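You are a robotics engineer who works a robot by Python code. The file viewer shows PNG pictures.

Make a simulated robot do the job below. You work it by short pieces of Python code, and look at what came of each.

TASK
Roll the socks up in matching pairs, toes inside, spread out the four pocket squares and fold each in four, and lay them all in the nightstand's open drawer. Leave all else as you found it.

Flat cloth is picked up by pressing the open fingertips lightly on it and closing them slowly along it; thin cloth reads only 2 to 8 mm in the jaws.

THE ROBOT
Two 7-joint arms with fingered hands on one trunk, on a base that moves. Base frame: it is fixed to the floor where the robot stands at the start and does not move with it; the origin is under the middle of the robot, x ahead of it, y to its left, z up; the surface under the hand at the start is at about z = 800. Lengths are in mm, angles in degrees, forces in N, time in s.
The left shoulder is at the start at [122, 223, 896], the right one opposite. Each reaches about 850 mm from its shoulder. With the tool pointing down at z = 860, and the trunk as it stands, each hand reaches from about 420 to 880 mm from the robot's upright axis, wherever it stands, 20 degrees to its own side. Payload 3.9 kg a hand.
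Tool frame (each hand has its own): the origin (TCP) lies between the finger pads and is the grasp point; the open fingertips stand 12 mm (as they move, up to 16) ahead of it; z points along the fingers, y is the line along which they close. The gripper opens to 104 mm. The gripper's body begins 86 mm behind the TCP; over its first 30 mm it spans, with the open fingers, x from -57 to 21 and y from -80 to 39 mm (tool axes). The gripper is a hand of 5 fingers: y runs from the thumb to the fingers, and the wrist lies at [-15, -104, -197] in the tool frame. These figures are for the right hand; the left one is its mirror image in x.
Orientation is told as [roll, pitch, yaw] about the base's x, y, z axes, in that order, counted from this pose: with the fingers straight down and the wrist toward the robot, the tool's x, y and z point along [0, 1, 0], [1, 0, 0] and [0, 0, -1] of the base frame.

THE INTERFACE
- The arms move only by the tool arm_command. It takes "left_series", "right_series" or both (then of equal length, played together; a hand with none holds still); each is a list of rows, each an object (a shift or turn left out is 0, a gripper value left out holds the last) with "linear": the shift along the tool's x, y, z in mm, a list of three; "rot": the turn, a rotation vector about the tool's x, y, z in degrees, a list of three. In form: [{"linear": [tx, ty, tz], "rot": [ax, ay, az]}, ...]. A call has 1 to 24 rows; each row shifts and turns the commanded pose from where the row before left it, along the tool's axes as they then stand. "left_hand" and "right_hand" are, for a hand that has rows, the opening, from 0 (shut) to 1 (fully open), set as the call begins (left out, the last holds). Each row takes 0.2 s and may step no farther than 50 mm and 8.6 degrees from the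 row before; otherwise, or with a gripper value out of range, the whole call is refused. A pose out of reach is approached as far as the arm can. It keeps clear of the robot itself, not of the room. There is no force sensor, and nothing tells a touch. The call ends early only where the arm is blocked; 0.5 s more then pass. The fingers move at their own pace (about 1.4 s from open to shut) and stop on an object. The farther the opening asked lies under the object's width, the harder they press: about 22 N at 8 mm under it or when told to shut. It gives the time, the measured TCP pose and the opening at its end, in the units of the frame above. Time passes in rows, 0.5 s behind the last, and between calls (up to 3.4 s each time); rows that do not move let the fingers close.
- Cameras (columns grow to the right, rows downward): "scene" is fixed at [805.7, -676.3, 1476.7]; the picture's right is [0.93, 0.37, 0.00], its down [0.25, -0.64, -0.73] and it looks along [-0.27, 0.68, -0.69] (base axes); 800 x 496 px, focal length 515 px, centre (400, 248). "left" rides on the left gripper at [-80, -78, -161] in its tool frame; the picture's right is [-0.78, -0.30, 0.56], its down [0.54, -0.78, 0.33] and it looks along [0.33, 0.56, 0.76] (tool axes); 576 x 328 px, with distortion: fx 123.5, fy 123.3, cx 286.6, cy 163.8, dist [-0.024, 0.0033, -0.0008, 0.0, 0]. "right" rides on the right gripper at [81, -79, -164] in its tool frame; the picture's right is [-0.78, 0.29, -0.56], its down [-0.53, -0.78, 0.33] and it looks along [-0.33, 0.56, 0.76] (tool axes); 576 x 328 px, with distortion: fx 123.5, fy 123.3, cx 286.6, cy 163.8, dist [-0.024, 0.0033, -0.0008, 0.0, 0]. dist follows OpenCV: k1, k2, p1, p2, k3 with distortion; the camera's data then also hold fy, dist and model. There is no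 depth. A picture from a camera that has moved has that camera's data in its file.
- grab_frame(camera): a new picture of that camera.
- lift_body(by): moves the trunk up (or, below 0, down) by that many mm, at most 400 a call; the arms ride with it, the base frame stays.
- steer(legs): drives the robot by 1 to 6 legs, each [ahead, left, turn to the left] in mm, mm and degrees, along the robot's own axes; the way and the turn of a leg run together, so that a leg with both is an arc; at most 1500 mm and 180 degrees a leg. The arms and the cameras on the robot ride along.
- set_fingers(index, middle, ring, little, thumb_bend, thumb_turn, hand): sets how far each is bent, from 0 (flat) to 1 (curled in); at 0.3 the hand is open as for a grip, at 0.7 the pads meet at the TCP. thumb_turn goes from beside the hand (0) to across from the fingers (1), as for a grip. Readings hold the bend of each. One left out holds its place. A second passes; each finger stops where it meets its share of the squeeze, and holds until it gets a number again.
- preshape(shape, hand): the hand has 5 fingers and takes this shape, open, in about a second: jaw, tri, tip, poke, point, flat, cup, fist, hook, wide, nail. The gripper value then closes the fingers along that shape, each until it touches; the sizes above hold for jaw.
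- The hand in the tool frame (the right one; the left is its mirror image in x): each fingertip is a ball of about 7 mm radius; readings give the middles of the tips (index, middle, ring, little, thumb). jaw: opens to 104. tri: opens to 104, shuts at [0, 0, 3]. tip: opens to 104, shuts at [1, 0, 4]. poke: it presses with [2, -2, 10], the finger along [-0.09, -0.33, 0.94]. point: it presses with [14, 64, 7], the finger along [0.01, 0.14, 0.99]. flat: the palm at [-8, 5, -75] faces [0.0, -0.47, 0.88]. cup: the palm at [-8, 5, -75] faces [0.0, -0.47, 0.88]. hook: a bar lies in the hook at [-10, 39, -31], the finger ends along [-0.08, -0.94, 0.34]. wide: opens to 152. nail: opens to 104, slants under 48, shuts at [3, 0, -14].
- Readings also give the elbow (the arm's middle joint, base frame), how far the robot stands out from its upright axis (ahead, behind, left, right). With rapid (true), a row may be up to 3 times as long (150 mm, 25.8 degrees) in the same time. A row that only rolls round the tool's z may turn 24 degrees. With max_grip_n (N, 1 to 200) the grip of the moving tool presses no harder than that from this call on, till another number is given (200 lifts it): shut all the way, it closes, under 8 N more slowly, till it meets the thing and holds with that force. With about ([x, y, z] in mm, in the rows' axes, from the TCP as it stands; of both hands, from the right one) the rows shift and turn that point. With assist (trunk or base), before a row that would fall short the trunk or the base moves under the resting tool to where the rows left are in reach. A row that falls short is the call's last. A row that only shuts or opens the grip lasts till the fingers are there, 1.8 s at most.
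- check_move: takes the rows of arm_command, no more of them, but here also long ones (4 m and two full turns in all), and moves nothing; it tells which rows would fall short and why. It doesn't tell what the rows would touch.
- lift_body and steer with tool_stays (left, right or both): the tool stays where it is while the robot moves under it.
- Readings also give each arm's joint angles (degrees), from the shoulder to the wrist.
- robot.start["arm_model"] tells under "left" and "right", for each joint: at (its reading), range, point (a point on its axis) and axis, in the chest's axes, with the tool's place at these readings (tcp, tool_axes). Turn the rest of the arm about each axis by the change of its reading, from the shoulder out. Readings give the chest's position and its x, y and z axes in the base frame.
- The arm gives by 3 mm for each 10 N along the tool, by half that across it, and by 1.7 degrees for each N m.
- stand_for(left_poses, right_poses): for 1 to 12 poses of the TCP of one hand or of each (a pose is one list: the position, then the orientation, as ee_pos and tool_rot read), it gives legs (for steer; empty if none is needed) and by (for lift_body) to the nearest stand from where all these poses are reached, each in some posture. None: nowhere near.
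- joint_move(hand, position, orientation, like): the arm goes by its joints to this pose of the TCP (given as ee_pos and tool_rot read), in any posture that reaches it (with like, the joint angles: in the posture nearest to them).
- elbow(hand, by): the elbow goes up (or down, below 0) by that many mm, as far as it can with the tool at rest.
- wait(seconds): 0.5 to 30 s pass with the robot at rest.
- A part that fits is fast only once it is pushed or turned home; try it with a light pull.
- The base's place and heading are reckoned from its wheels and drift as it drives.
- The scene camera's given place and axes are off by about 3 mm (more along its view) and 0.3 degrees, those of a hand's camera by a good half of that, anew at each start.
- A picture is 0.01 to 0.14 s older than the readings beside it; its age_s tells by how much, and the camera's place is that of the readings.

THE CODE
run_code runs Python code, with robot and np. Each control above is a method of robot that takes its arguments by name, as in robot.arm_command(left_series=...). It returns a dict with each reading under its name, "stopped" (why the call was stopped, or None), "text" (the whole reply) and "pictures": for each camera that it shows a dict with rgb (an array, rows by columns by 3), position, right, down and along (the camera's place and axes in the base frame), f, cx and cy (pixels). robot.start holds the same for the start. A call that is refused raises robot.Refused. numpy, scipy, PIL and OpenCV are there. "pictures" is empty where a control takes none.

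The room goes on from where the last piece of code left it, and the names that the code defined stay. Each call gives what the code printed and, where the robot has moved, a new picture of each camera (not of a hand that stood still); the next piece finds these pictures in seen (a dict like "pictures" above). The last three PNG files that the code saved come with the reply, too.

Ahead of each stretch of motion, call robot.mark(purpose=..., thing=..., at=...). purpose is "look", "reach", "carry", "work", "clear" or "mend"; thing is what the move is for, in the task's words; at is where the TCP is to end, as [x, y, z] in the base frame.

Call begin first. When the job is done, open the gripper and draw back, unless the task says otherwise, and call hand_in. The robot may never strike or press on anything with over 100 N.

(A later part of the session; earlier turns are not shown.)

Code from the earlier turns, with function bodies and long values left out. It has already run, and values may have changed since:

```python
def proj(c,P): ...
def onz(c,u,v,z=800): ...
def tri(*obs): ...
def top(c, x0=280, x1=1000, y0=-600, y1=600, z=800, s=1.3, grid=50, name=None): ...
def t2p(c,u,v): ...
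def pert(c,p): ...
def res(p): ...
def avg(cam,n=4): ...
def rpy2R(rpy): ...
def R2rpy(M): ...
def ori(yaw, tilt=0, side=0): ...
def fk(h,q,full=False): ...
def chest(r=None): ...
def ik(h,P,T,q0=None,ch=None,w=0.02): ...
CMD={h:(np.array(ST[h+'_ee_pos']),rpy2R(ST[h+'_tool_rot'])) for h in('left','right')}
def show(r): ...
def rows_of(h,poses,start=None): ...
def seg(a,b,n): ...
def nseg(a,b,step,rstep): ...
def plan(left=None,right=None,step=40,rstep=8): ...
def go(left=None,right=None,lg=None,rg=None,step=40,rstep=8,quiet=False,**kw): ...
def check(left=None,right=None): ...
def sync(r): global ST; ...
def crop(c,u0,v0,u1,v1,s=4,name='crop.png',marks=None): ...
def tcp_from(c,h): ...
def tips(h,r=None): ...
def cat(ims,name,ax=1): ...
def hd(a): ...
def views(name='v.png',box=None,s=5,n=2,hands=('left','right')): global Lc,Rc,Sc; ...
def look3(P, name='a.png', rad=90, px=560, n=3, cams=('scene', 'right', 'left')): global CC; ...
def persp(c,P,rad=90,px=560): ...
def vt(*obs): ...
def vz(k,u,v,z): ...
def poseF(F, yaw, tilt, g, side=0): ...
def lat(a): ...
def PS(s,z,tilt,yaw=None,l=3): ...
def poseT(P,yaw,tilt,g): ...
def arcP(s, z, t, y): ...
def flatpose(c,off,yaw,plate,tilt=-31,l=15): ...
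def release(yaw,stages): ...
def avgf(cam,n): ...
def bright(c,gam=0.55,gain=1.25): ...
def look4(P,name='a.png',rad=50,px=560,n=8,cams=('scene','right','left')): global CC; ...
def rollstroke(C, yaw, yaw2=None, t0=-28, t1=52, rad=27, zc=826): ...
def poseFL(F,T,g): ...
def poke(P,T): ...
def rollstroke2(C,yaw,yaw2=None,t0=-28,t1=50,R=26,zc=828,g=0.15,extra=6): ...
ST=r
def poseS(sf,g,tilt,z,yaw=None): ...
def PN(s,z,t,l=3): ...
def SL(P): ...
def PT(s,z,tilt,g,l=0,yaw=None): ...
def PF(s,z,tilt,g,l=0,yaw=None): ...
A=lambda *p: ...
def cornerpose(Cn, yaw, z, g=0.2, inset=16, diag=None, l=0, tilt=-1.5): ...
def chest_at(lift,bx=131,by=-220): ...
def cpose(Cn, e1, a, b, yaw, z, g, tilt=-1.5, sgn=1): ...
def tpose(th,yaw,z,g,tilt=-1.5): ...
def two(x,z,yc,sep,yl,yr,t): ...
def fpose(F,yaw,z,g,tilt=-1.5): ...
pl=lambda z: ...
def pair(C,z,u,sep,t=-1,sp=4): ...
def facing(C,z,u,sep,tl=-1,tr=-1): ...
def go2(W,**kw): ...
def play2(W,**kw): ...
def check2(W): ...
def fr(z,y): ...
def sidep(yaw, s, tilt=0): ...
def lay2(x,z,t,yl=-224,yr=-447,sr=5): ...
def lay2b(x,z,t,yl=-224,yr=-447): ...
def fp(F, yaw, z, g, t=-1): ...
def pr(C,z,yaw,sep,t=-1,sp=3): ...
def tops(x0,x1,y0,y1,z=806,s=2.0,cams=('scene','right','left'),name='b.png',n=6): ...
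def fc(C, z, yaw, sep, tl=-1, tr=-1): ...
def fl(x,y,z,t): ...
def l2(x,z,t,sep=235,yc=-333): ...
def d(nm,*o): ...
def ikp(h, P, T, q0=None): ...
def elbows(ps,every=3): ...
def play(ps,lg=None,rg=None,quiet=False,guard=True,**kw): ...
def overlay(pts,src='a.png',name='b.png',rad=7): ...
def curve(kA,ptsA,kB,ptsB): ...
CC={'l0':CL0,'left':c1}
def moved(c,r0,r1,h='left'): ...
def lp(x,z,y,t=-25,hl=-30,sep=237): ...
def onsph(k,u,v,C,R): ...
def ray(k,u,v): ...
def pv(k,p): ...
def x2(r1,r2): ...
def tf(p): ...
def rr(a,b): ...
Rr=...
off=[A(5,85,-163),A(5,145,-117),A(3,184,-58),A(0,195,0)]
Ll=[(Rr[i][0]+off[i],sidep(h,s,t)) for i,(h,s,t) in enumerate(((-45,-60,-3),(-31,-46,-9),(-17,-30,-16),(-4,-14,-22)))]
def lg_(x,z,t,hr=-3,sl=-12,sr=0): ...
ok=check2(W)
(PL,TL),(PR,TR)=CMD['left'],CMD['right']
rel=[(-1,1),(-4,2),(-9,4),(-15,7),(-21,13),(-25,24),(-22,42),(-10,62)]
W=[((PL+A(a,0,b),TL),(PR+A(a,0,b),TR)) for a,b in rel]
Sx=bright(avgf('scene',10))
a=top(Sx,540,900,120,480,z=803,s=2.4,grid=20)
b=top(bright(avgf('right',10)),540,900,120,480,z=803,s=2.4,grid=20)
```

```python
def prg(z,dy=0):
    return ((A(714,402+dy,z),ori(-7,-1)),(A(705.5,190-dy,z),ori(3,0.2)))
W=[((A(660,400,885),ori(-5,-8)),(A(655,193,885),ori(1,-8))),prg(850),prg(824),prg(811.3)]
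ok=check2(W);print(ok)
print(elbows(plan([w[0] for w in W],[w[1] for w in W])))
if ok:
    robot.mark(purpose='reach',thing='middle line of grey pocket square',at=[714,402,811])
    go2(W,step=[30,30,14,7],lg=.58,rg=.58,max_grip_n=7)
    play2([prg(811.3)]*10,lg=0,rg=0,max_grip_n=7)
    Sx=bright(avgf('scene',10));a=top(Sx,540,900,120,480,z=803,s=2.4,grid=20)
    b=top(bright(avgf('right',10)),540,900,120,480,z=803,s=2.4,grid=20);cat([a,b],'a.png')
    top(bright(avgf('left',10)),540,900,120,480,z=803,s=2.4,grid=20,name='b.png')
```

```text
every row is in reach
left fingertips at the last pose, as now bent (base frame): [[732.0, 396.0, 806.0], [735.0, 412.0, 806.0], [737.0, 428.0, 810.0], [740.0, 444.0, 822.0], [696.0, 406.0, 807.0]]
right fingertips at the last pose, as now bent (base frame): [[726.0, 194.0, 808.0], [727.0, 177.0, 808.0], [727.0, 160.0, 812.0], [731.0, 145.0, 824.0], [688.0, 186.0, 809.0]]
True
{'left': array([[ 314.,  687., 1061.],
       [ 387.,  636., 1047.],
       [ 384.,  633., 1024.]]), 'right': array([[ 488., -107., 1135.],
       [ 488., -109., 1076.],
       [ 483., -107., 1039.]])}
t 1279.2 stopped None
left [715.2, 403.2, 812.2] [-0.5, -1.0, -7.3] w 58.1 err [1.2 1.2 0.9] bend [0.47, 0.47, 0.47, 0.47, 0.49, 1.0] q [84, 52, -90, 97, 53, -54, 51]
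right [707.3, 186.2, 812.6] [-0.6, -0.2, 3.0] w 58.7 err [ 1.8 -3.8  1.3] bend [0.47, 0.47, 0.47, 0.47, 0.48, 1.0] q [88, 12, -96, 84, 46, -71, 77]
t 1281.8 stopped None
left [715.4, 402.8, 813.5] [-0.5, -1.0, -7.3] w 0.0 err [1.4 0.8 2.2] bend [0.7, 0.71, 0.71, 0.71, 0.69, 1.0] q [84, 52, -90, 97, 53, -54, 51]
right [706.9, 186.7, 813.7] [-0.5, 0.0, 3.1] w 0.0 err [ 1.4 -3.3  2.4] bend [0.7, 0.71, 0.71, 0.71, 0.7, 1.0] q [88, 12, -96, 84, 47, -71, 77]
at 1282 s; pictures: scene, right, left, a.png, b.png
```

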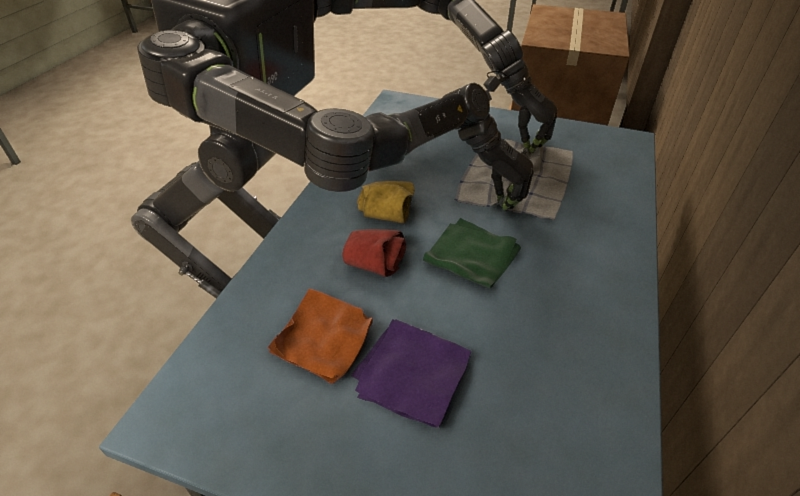

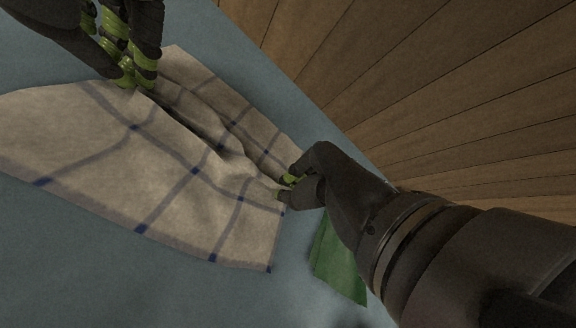

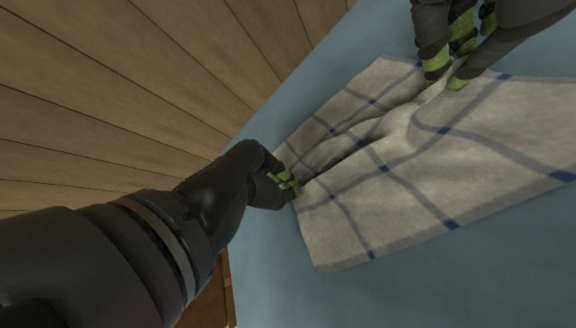

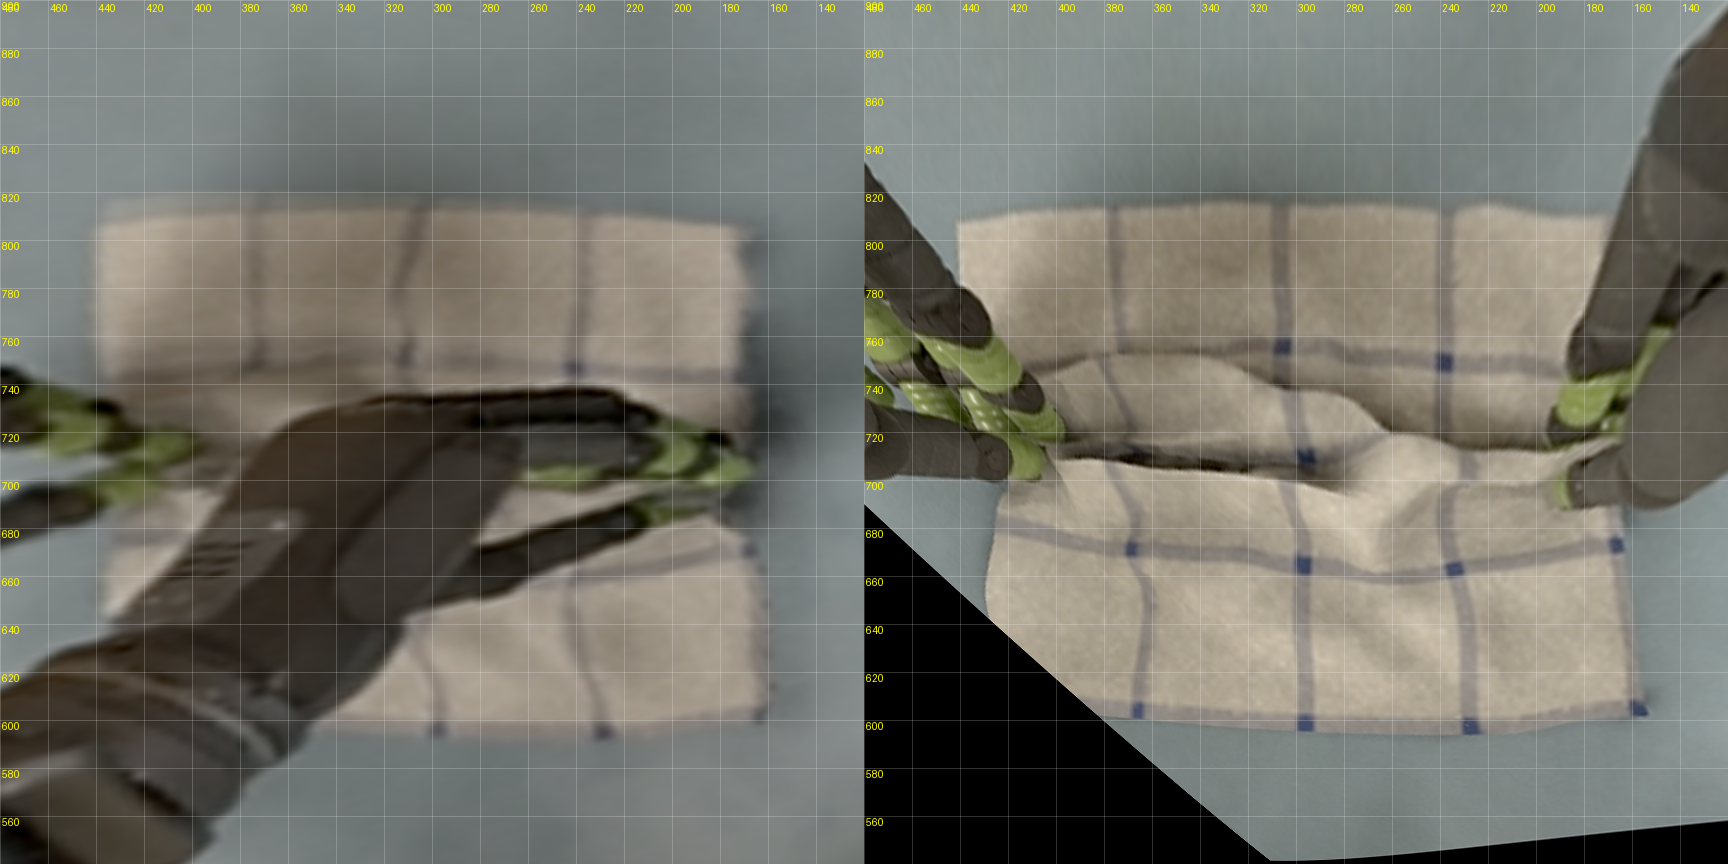

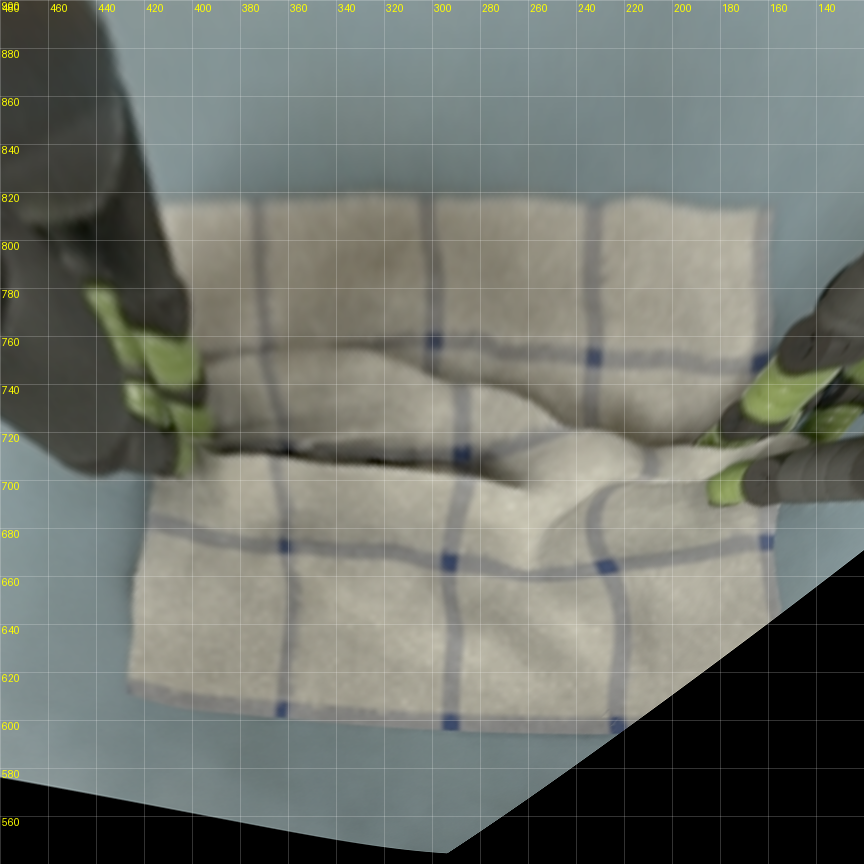

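```python
robot.mark(purpose='work',thing='first fold of grey pocket square',at=[714,402,853])
play2([prg(811.3+z,z/42*1.5) for z in (4,8,13,20,30,42)],max_grip_n=7)
look4(A(714,402,840),'a.png',rad=60,px=620,n=8)
look4(A(706,188,840),'b.png',rad=60,px=620,n=8)
look4(A(710,296,830),'c.png',rad=170,px=620,n=8)
```

```text
t 1284.6 stopped None
left [714.9, 405.8, 852.0] [-0.4, -1.0, -7.3] w 0.0 err [ 0.9  2.3 -1.3] bend [0.7, 0.71, 0.72, 0.72, 0.7, 1.0] q [88, 53, -88, 99, 57, -58, 48]
right [707.7, 185.7, 853.8] [-0.6, -0.1, 3.0] w 0.0 err [ 2.2 -2.8  0.5] bend [0.7, 0.71, 0.72, 0.72, 0.7, 1.0] q [92, 13, -93, 86, 50, -74, 75]
at 1285 s; pictures: scene, right, left, a.png, b.png, c.png
```

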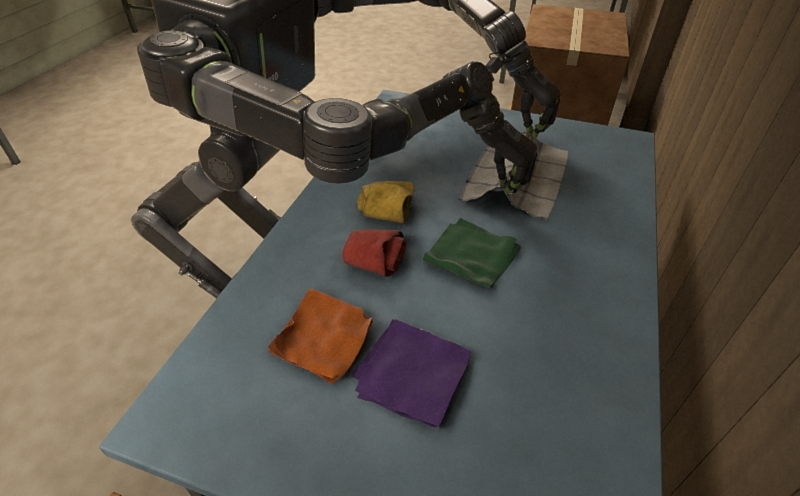

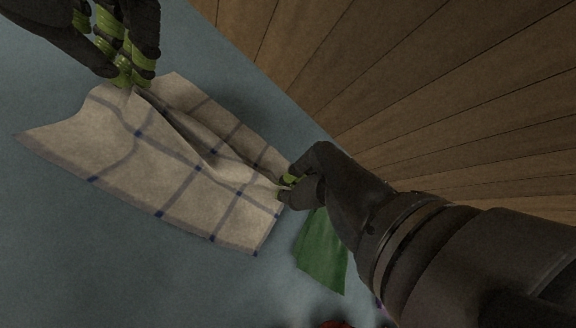

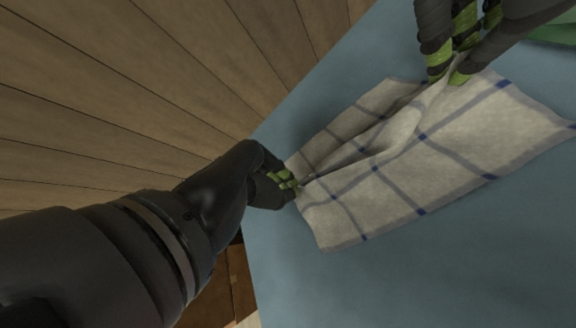

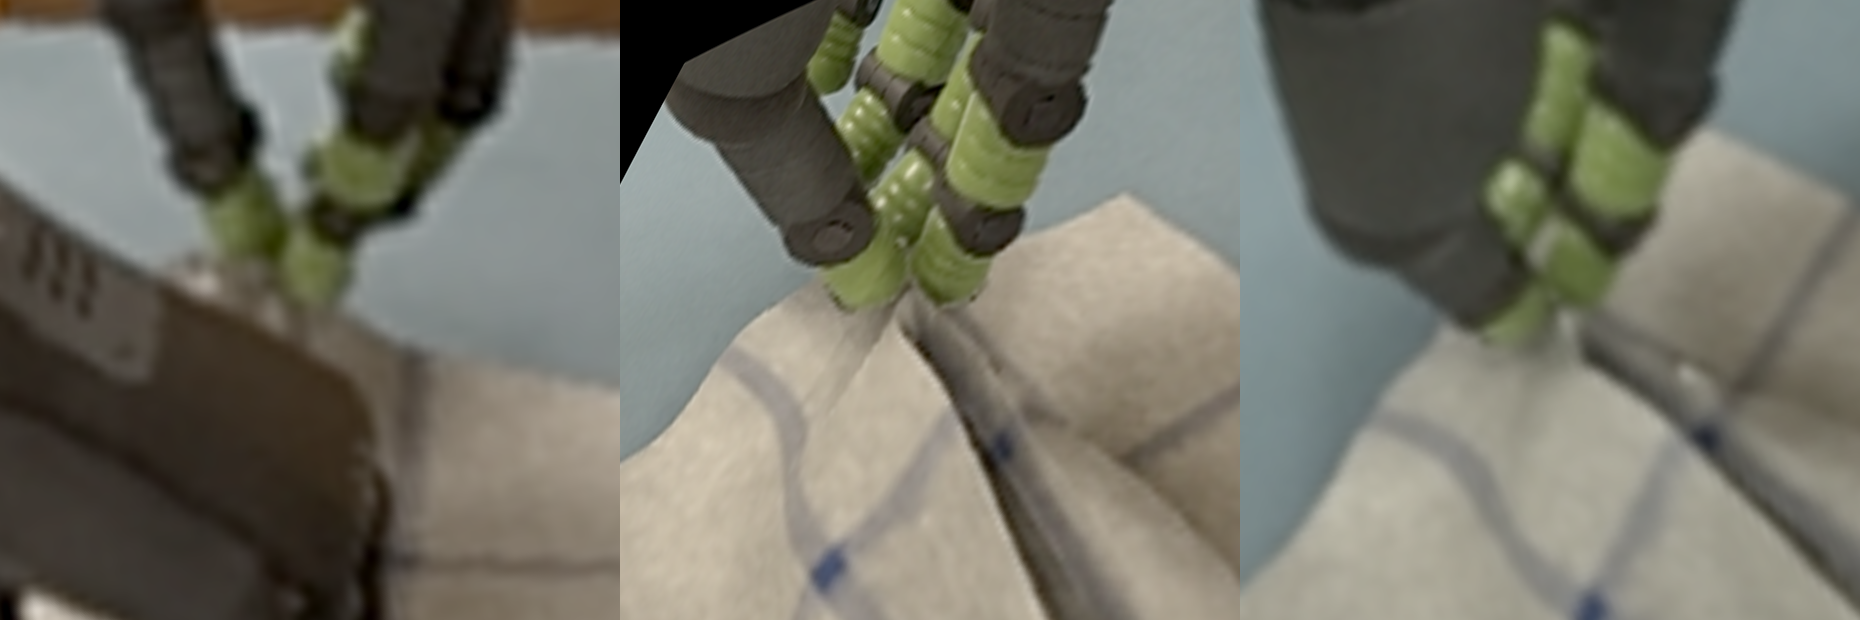

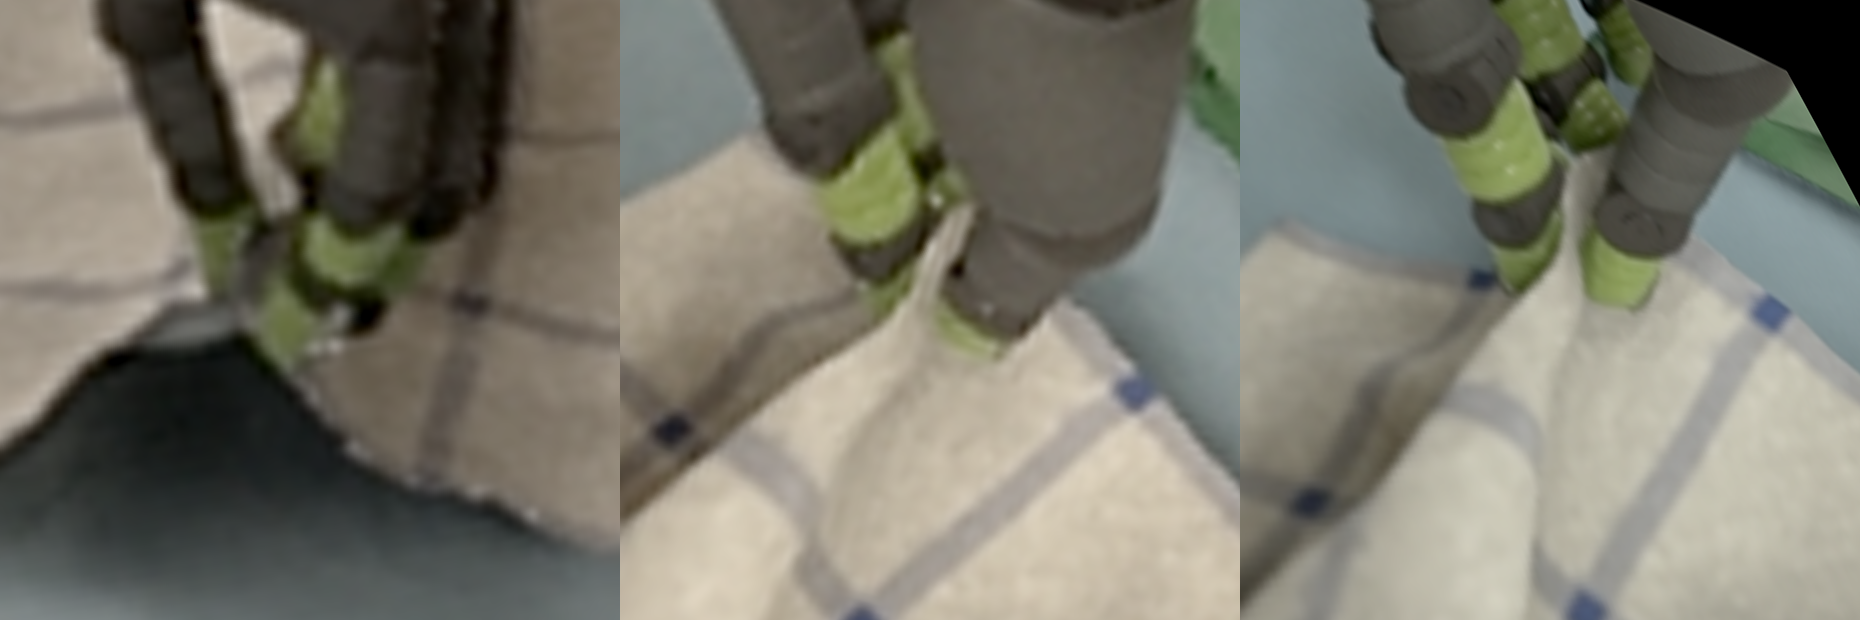

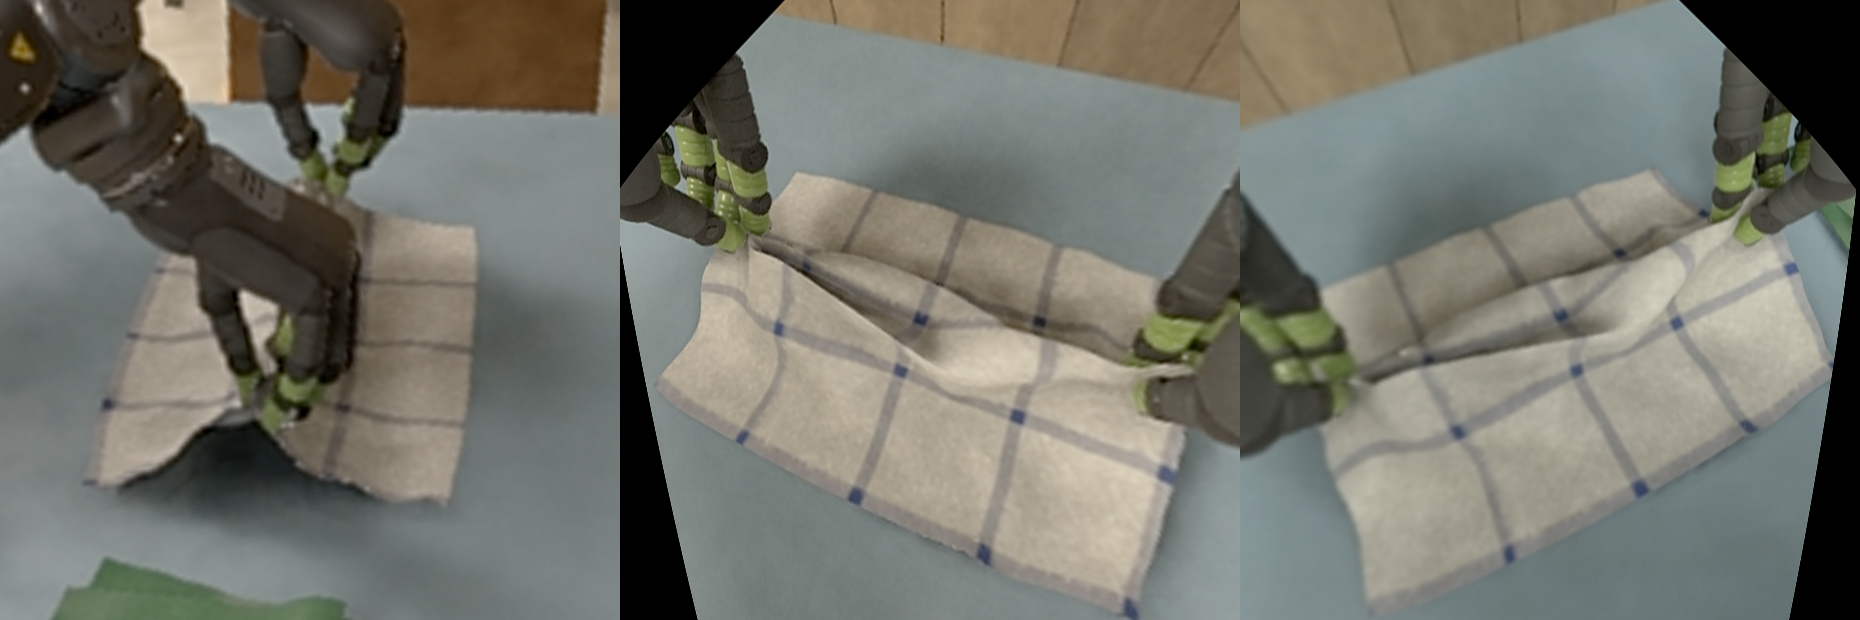

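```python
robot.mark(purpose='mend',thing='double pleat in grey pocket square',at=[714,403,811])
PLg=A(714,403,811.3);TLg=ori(-7,-1)
W=[((PLg+A(0,0,z),TLg),(A(705.5,188.5,zr),ori(3,0.2))) for z,zr in ((25,850),(12,847),(4,845),(0,845))]
play2(W,max_grip_n=7,quiet=True)
play(dict(left=[(PLg,TLg)]*5),lg=.64,max_grip_n=7)
look4(A(710,330,815),'a.png',rad=150,px=620,n=8)
top(CC['right'],540,900,120,480,z=803,s=2.4,grid=20,name='b.png')
```

```text
t 1288.0 stopped None
left [715.1, 404.4, 812.5] [-0.5, -0.6, -7.3] w 54.5 err [1.1 1.4 1.2] bend [0.51, 0.5, 0.54, 0.55, 0.49, 1.0] q [84, 52, -90, 97, 54, -54, 50]
right [707.5, 186.2, 845.1] [-0.6, -0.1, 3.1] w 0.0 err [ 2.  -2.3  0.1] bend [0.7, 0.71, 0.72, 0.72, 0.7, 1.0] q [90, 13, -93, 85, 49, -74, 75]
at 1288 s; pictures: scene, right, left, a.png, b.png
```

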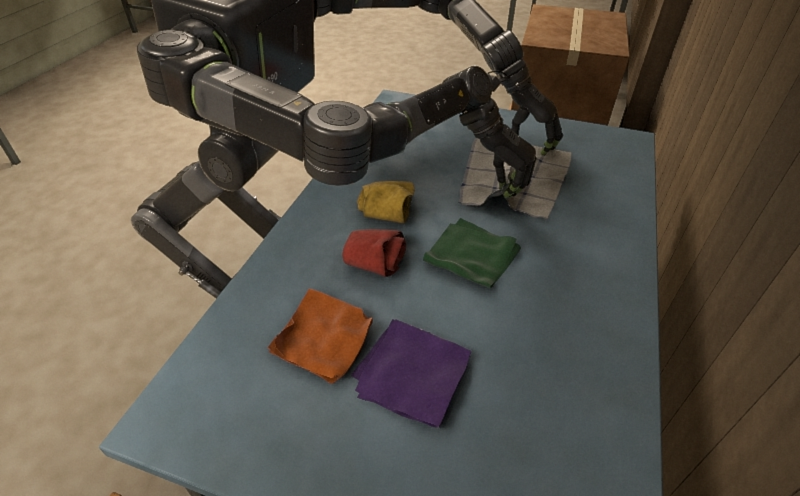

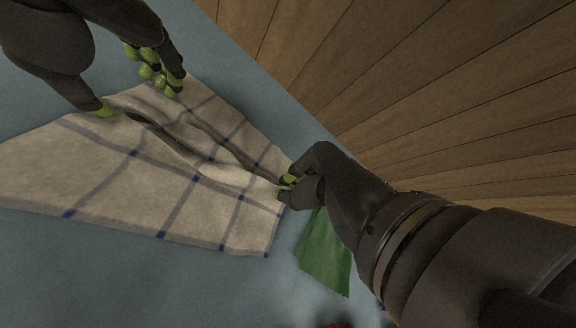

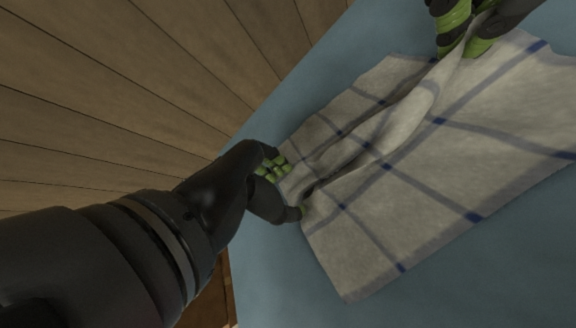

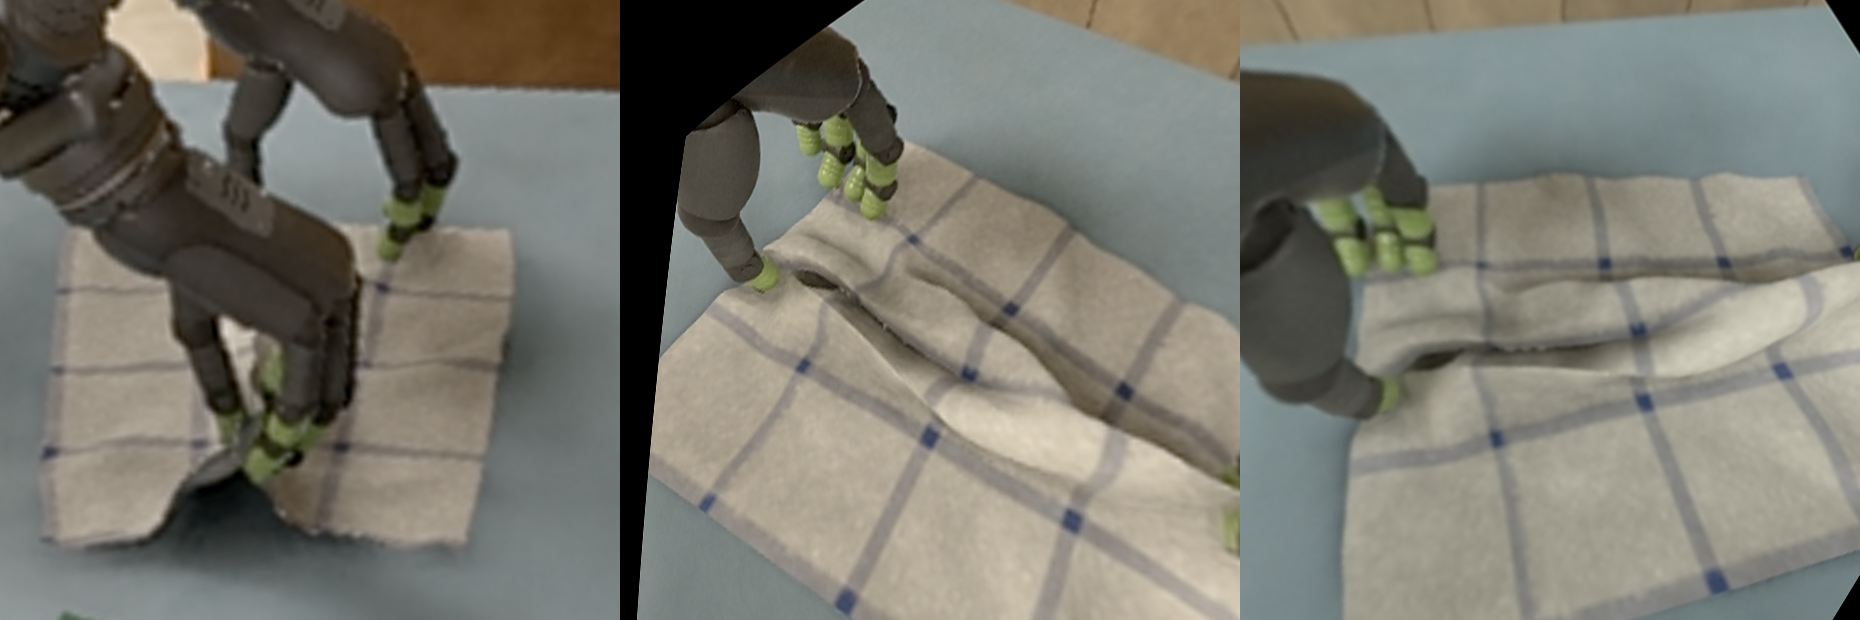

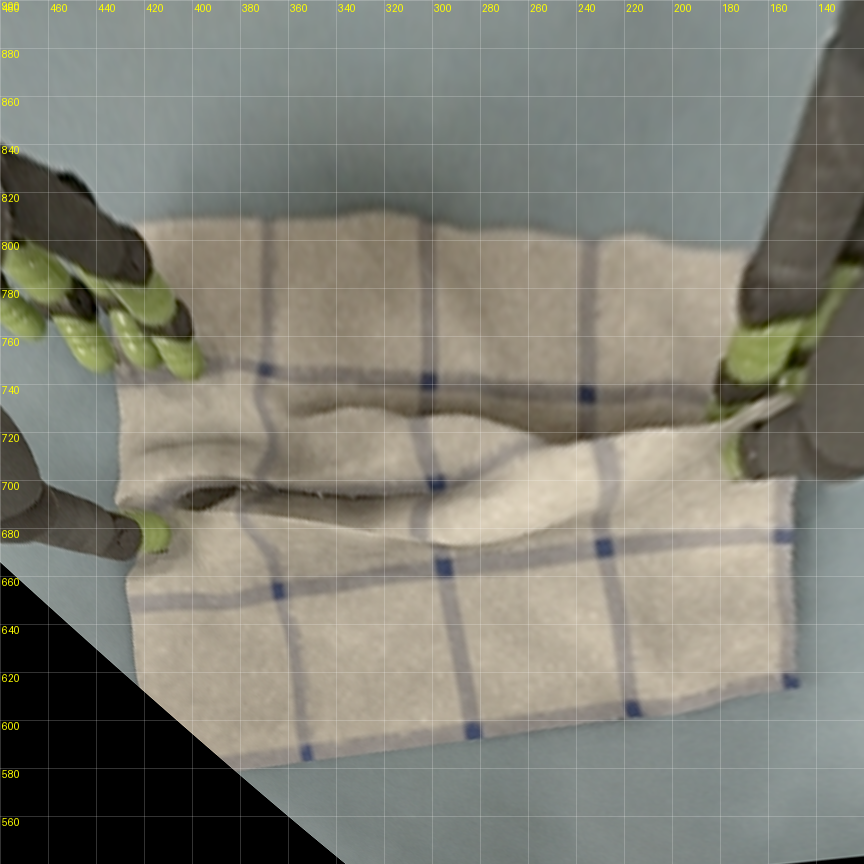

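```python
PLg=A(714,403,810.2);TLg=ori(-7,0.8)
play(dict(left=[(PLg,TLg)]*5),lg=1.0,max_grip_n=7)
look4(A(710,330,815),'a.png',rad=150,px=620,n=8)
top(CC['right'],540,900,120,480,z=803,s=2.4,grid=20,name='b.png');print(tips('left').round(1))
```

```text
t 1289.6 stopped None
left [716.6, 404.4, 810.7] [-0.4, 0.1, -7.3] w 97.7 err [2.6 1.4 0.5] bend [0.31, 0.27, 0.3, 0.31, 0.34, 0.97] q [84, 52, -90, 96, 54, -54, 50]
right [707.9, 186.2, 845.2] [-0.6, -0.1, 3.0] w 0.0 err [ 2.4 -2.3  0.2] bend [0.7, 0.71, 0.72, 0.72, 0.7, 1.0] q [90, 13, -93, 85, 49, -74, 75]
[[771.7 390.6 807.1]
 [782.8 407.4 807.3]
 [780.  423.6 811.1]
 [778.1 439.7 828.5]
 [657.1 412.  808.8]]
at 1293 s; pictures: scene, left, a.png, b.png
```

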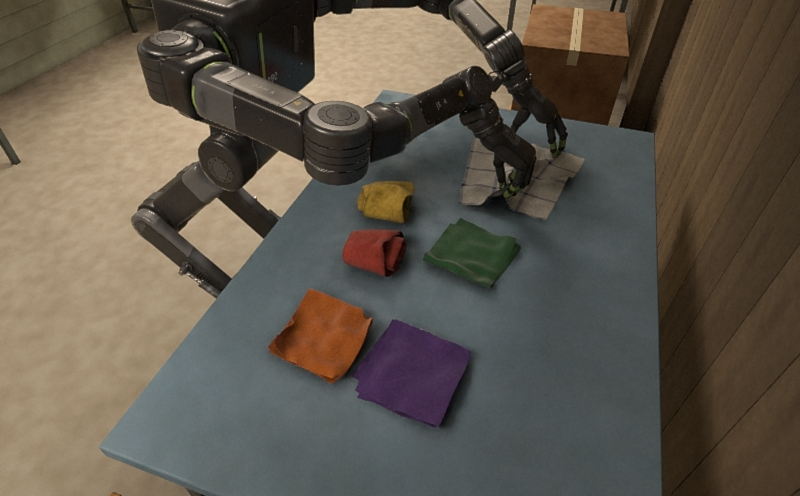

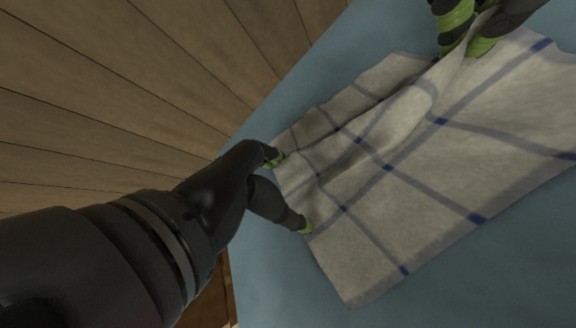

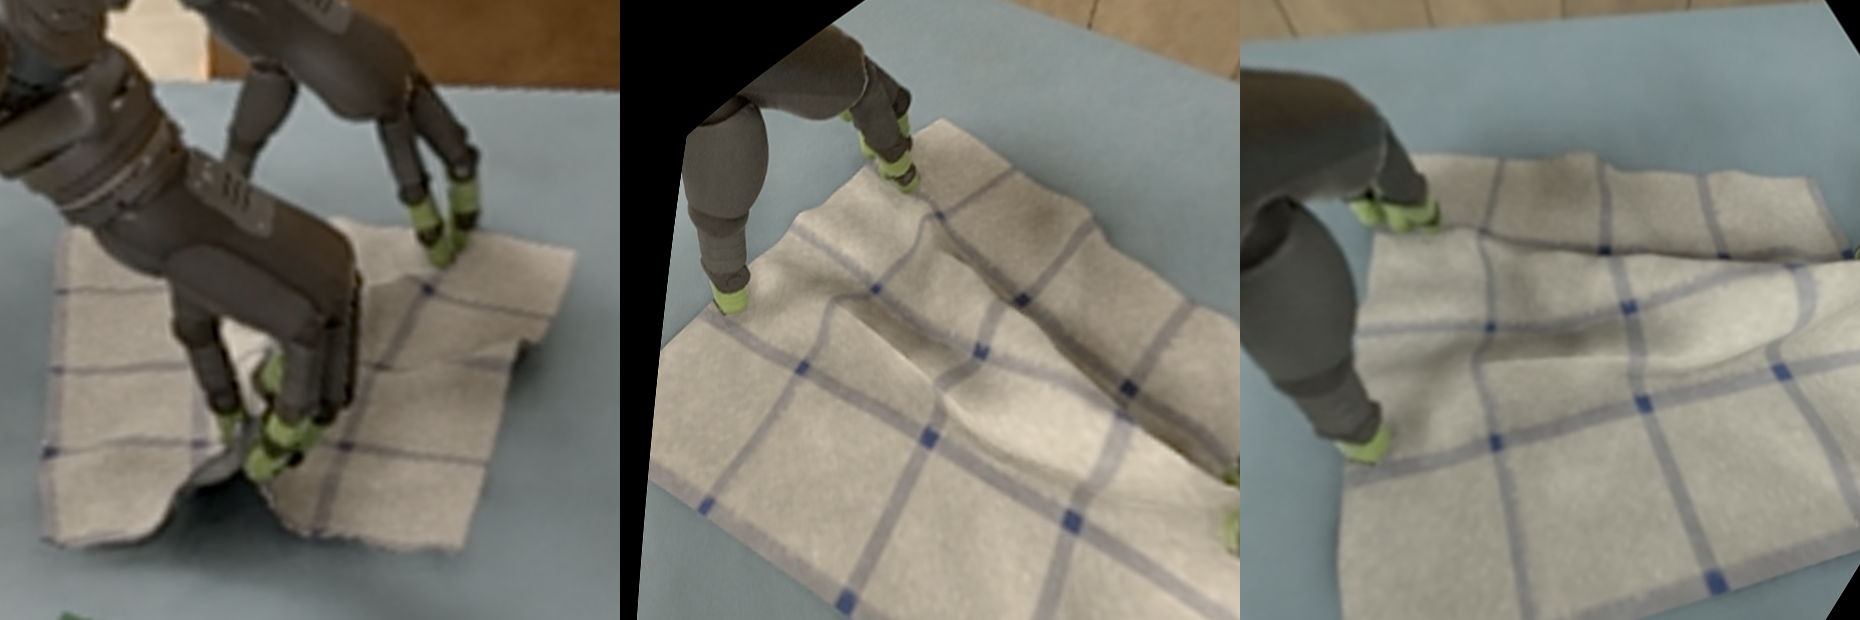

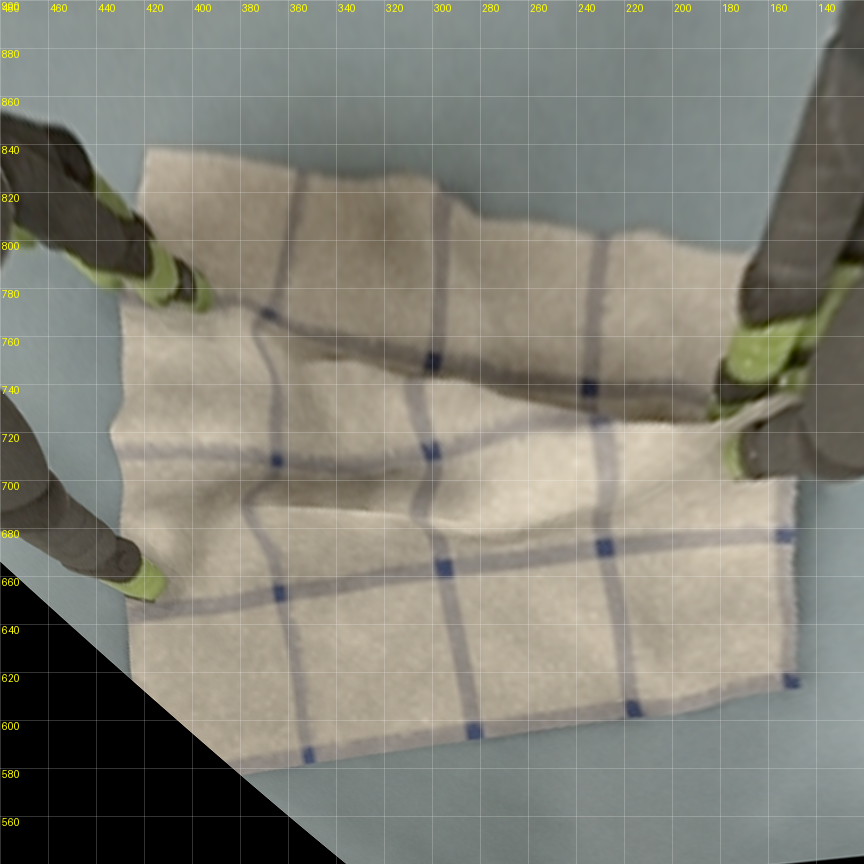

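```python
TLg=ori(-5,-0.5)
play(dict(left=[(A(713,404,818),ori(-7,0.5)),(A(712,404,828),ori(-6,0))]),max_grip_n=7,quiet=True)
play(dict(left=[(A(710,405,830),TLg),(A(708,405,829),TLg),(A(707.5,405,825),TLg),(A(707.5,405,818),TLg),(A(707.5,405,811),TLg)]),lg=.43,max_grip_n=7)
play(dict(left=[CMD['left']]*8),lg=0,max_grip_n=7)
look4(A(708,390,815),'a.png',rad=80,px=620,n=8)
top(CC['right'],540,900,120,480,z=803,s=2.4,grid=20,name='b.png')
```

```text
t 1297.2 stopped None
left [708.8, 406.7, 812.3] [-0.5, -0.6, -5.1] w 45.5 err [1.3 1.7 1.3] bend [0.53, 0.53, 0.55, 0.55, 0.53, 1.0] q [83, 53, -90, 99, 52, -56, 54]
right [707.5, 186.0, 845.4] [-0.6, -0.1, 3.0] w 0.0 err [ 2.  -2.5  0.4] bend [0.7, 0.71, 0.72, 0.72, 0.7, 1.0] q [90, 13, -93, 85, 49, -74, 75]
t 1299.7 stopped None
left [709.2, 407.0, 810.6] [-0.4, -0.8, -5.1] w 15.8 err [ 1.7  2.  -0.4] bend [0.69, 0.67, 0.68, 0.68, 0.65, 1.0] q [83, 53, -90, 99, 51, -55, 54]
right [707.7, 186.2, 845.1] [-0.6, -0.1, 3.0] w 0.0 err [ 2.2 -2.3  0.1] bend [0.7, 0.71, 0.72, 0.72, 0.7, 1.0] q [90, 13, -93, 85, 49, -74, 75]
at 1300 s; pictures: scene, left, a.png, b.png
```

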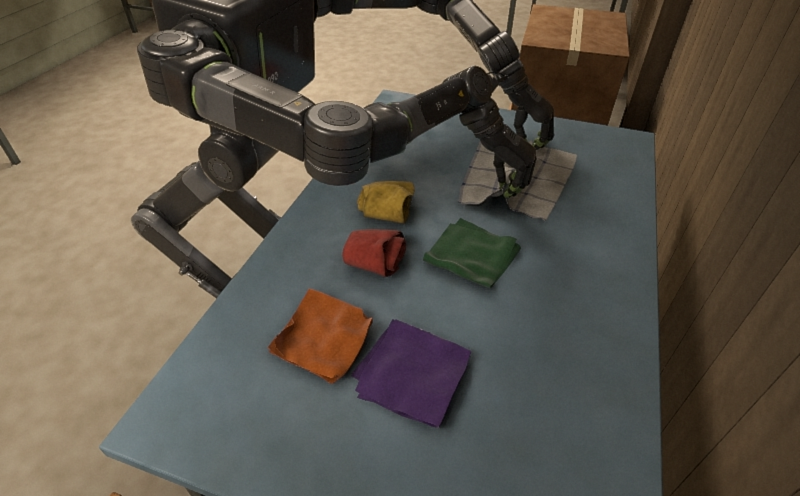

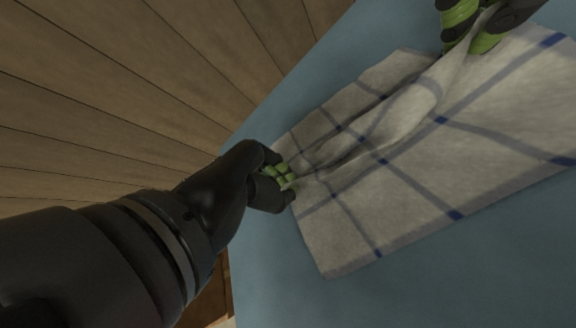

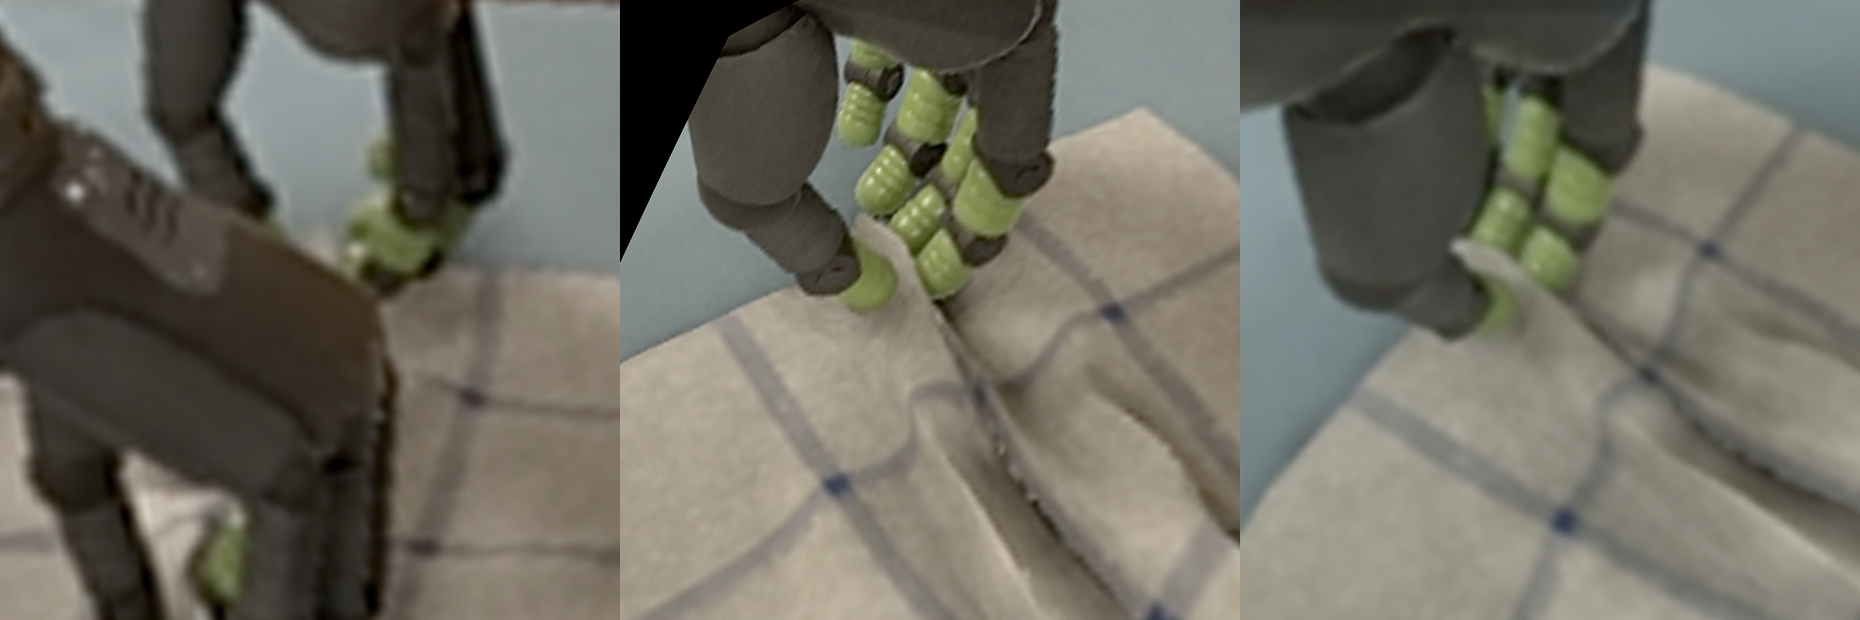

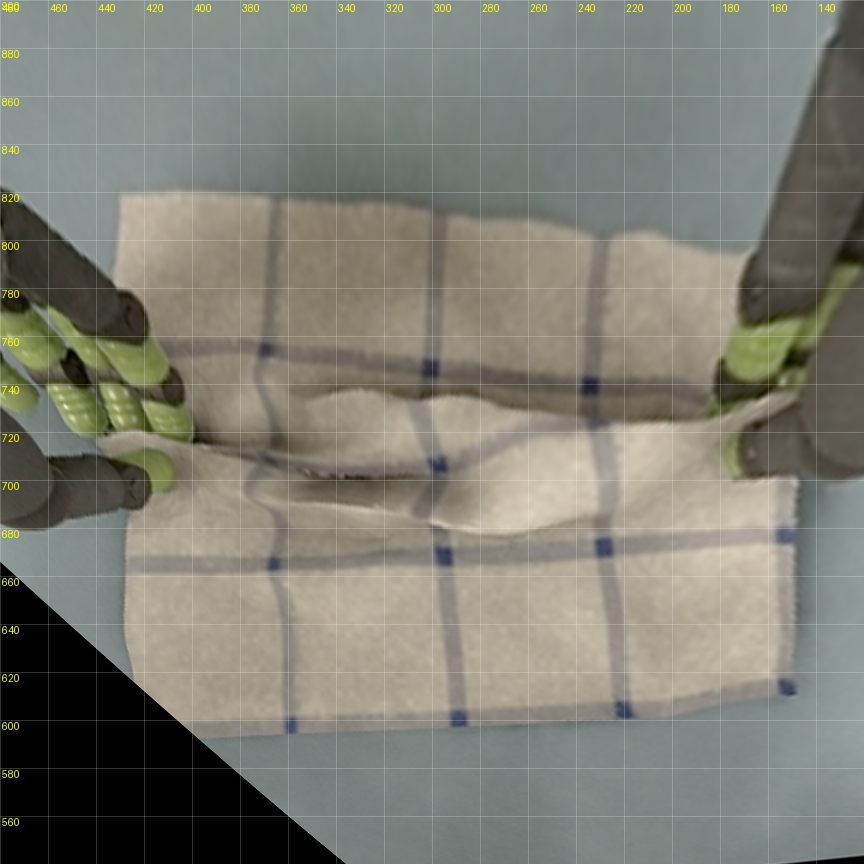

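```python
robot.mark(purpose='work',thing='first fold of grey pocket square',at=[680,407,965])
TR_=ori(3,0.2)
W=[((A(707.5,405+min(z,40)/40*2,811+z),TLg),(A(705.5,188.5,max(845,811+z)),TR_)) for z in (1.5,3,5,8,13,20,30,42)]
play2(W,max_grip_n=7)
look4(A(708,400,840),'b.png',rad=70,px=620,n=4)
if ST['left_grip_width']<3:
    W=[((A(704,407,900),ori(-4,0)),(A(703,188,900),ori(3,0))),((A(690,407,965),ori(-3,0)),(A(690,188,965),ori(3,0)))]
    go2(W,step=18,max_grip_n=7)
    for i in range(2): look4(A(690,298,895),'a.png',rad=160,px=620,n=8)
```

```text
t 1302.0 stopped None
left [708.9, 409.3, 851.2] [-0.4, -0.6, -5.0] w 9.2 err [ 1.4  2.3 -1.8] bend [0.7, 0.69, 0.7, 0.7, 0.67, 1.0] q [87, 54, -87, 101, 56, -60, 51]
right [707.2, 186.3, 853.2] [-0.6, 0.0, 3.1] w 0.0 err [ 1.7 -2.2  0.2] bend [0.7, 0.71, 0.72, 0.72, 0.7, 1.0] q [91, 13, -93, 86, 50, -74, 75]
at 1302 s; pictures: scene, right, left, b.png
```

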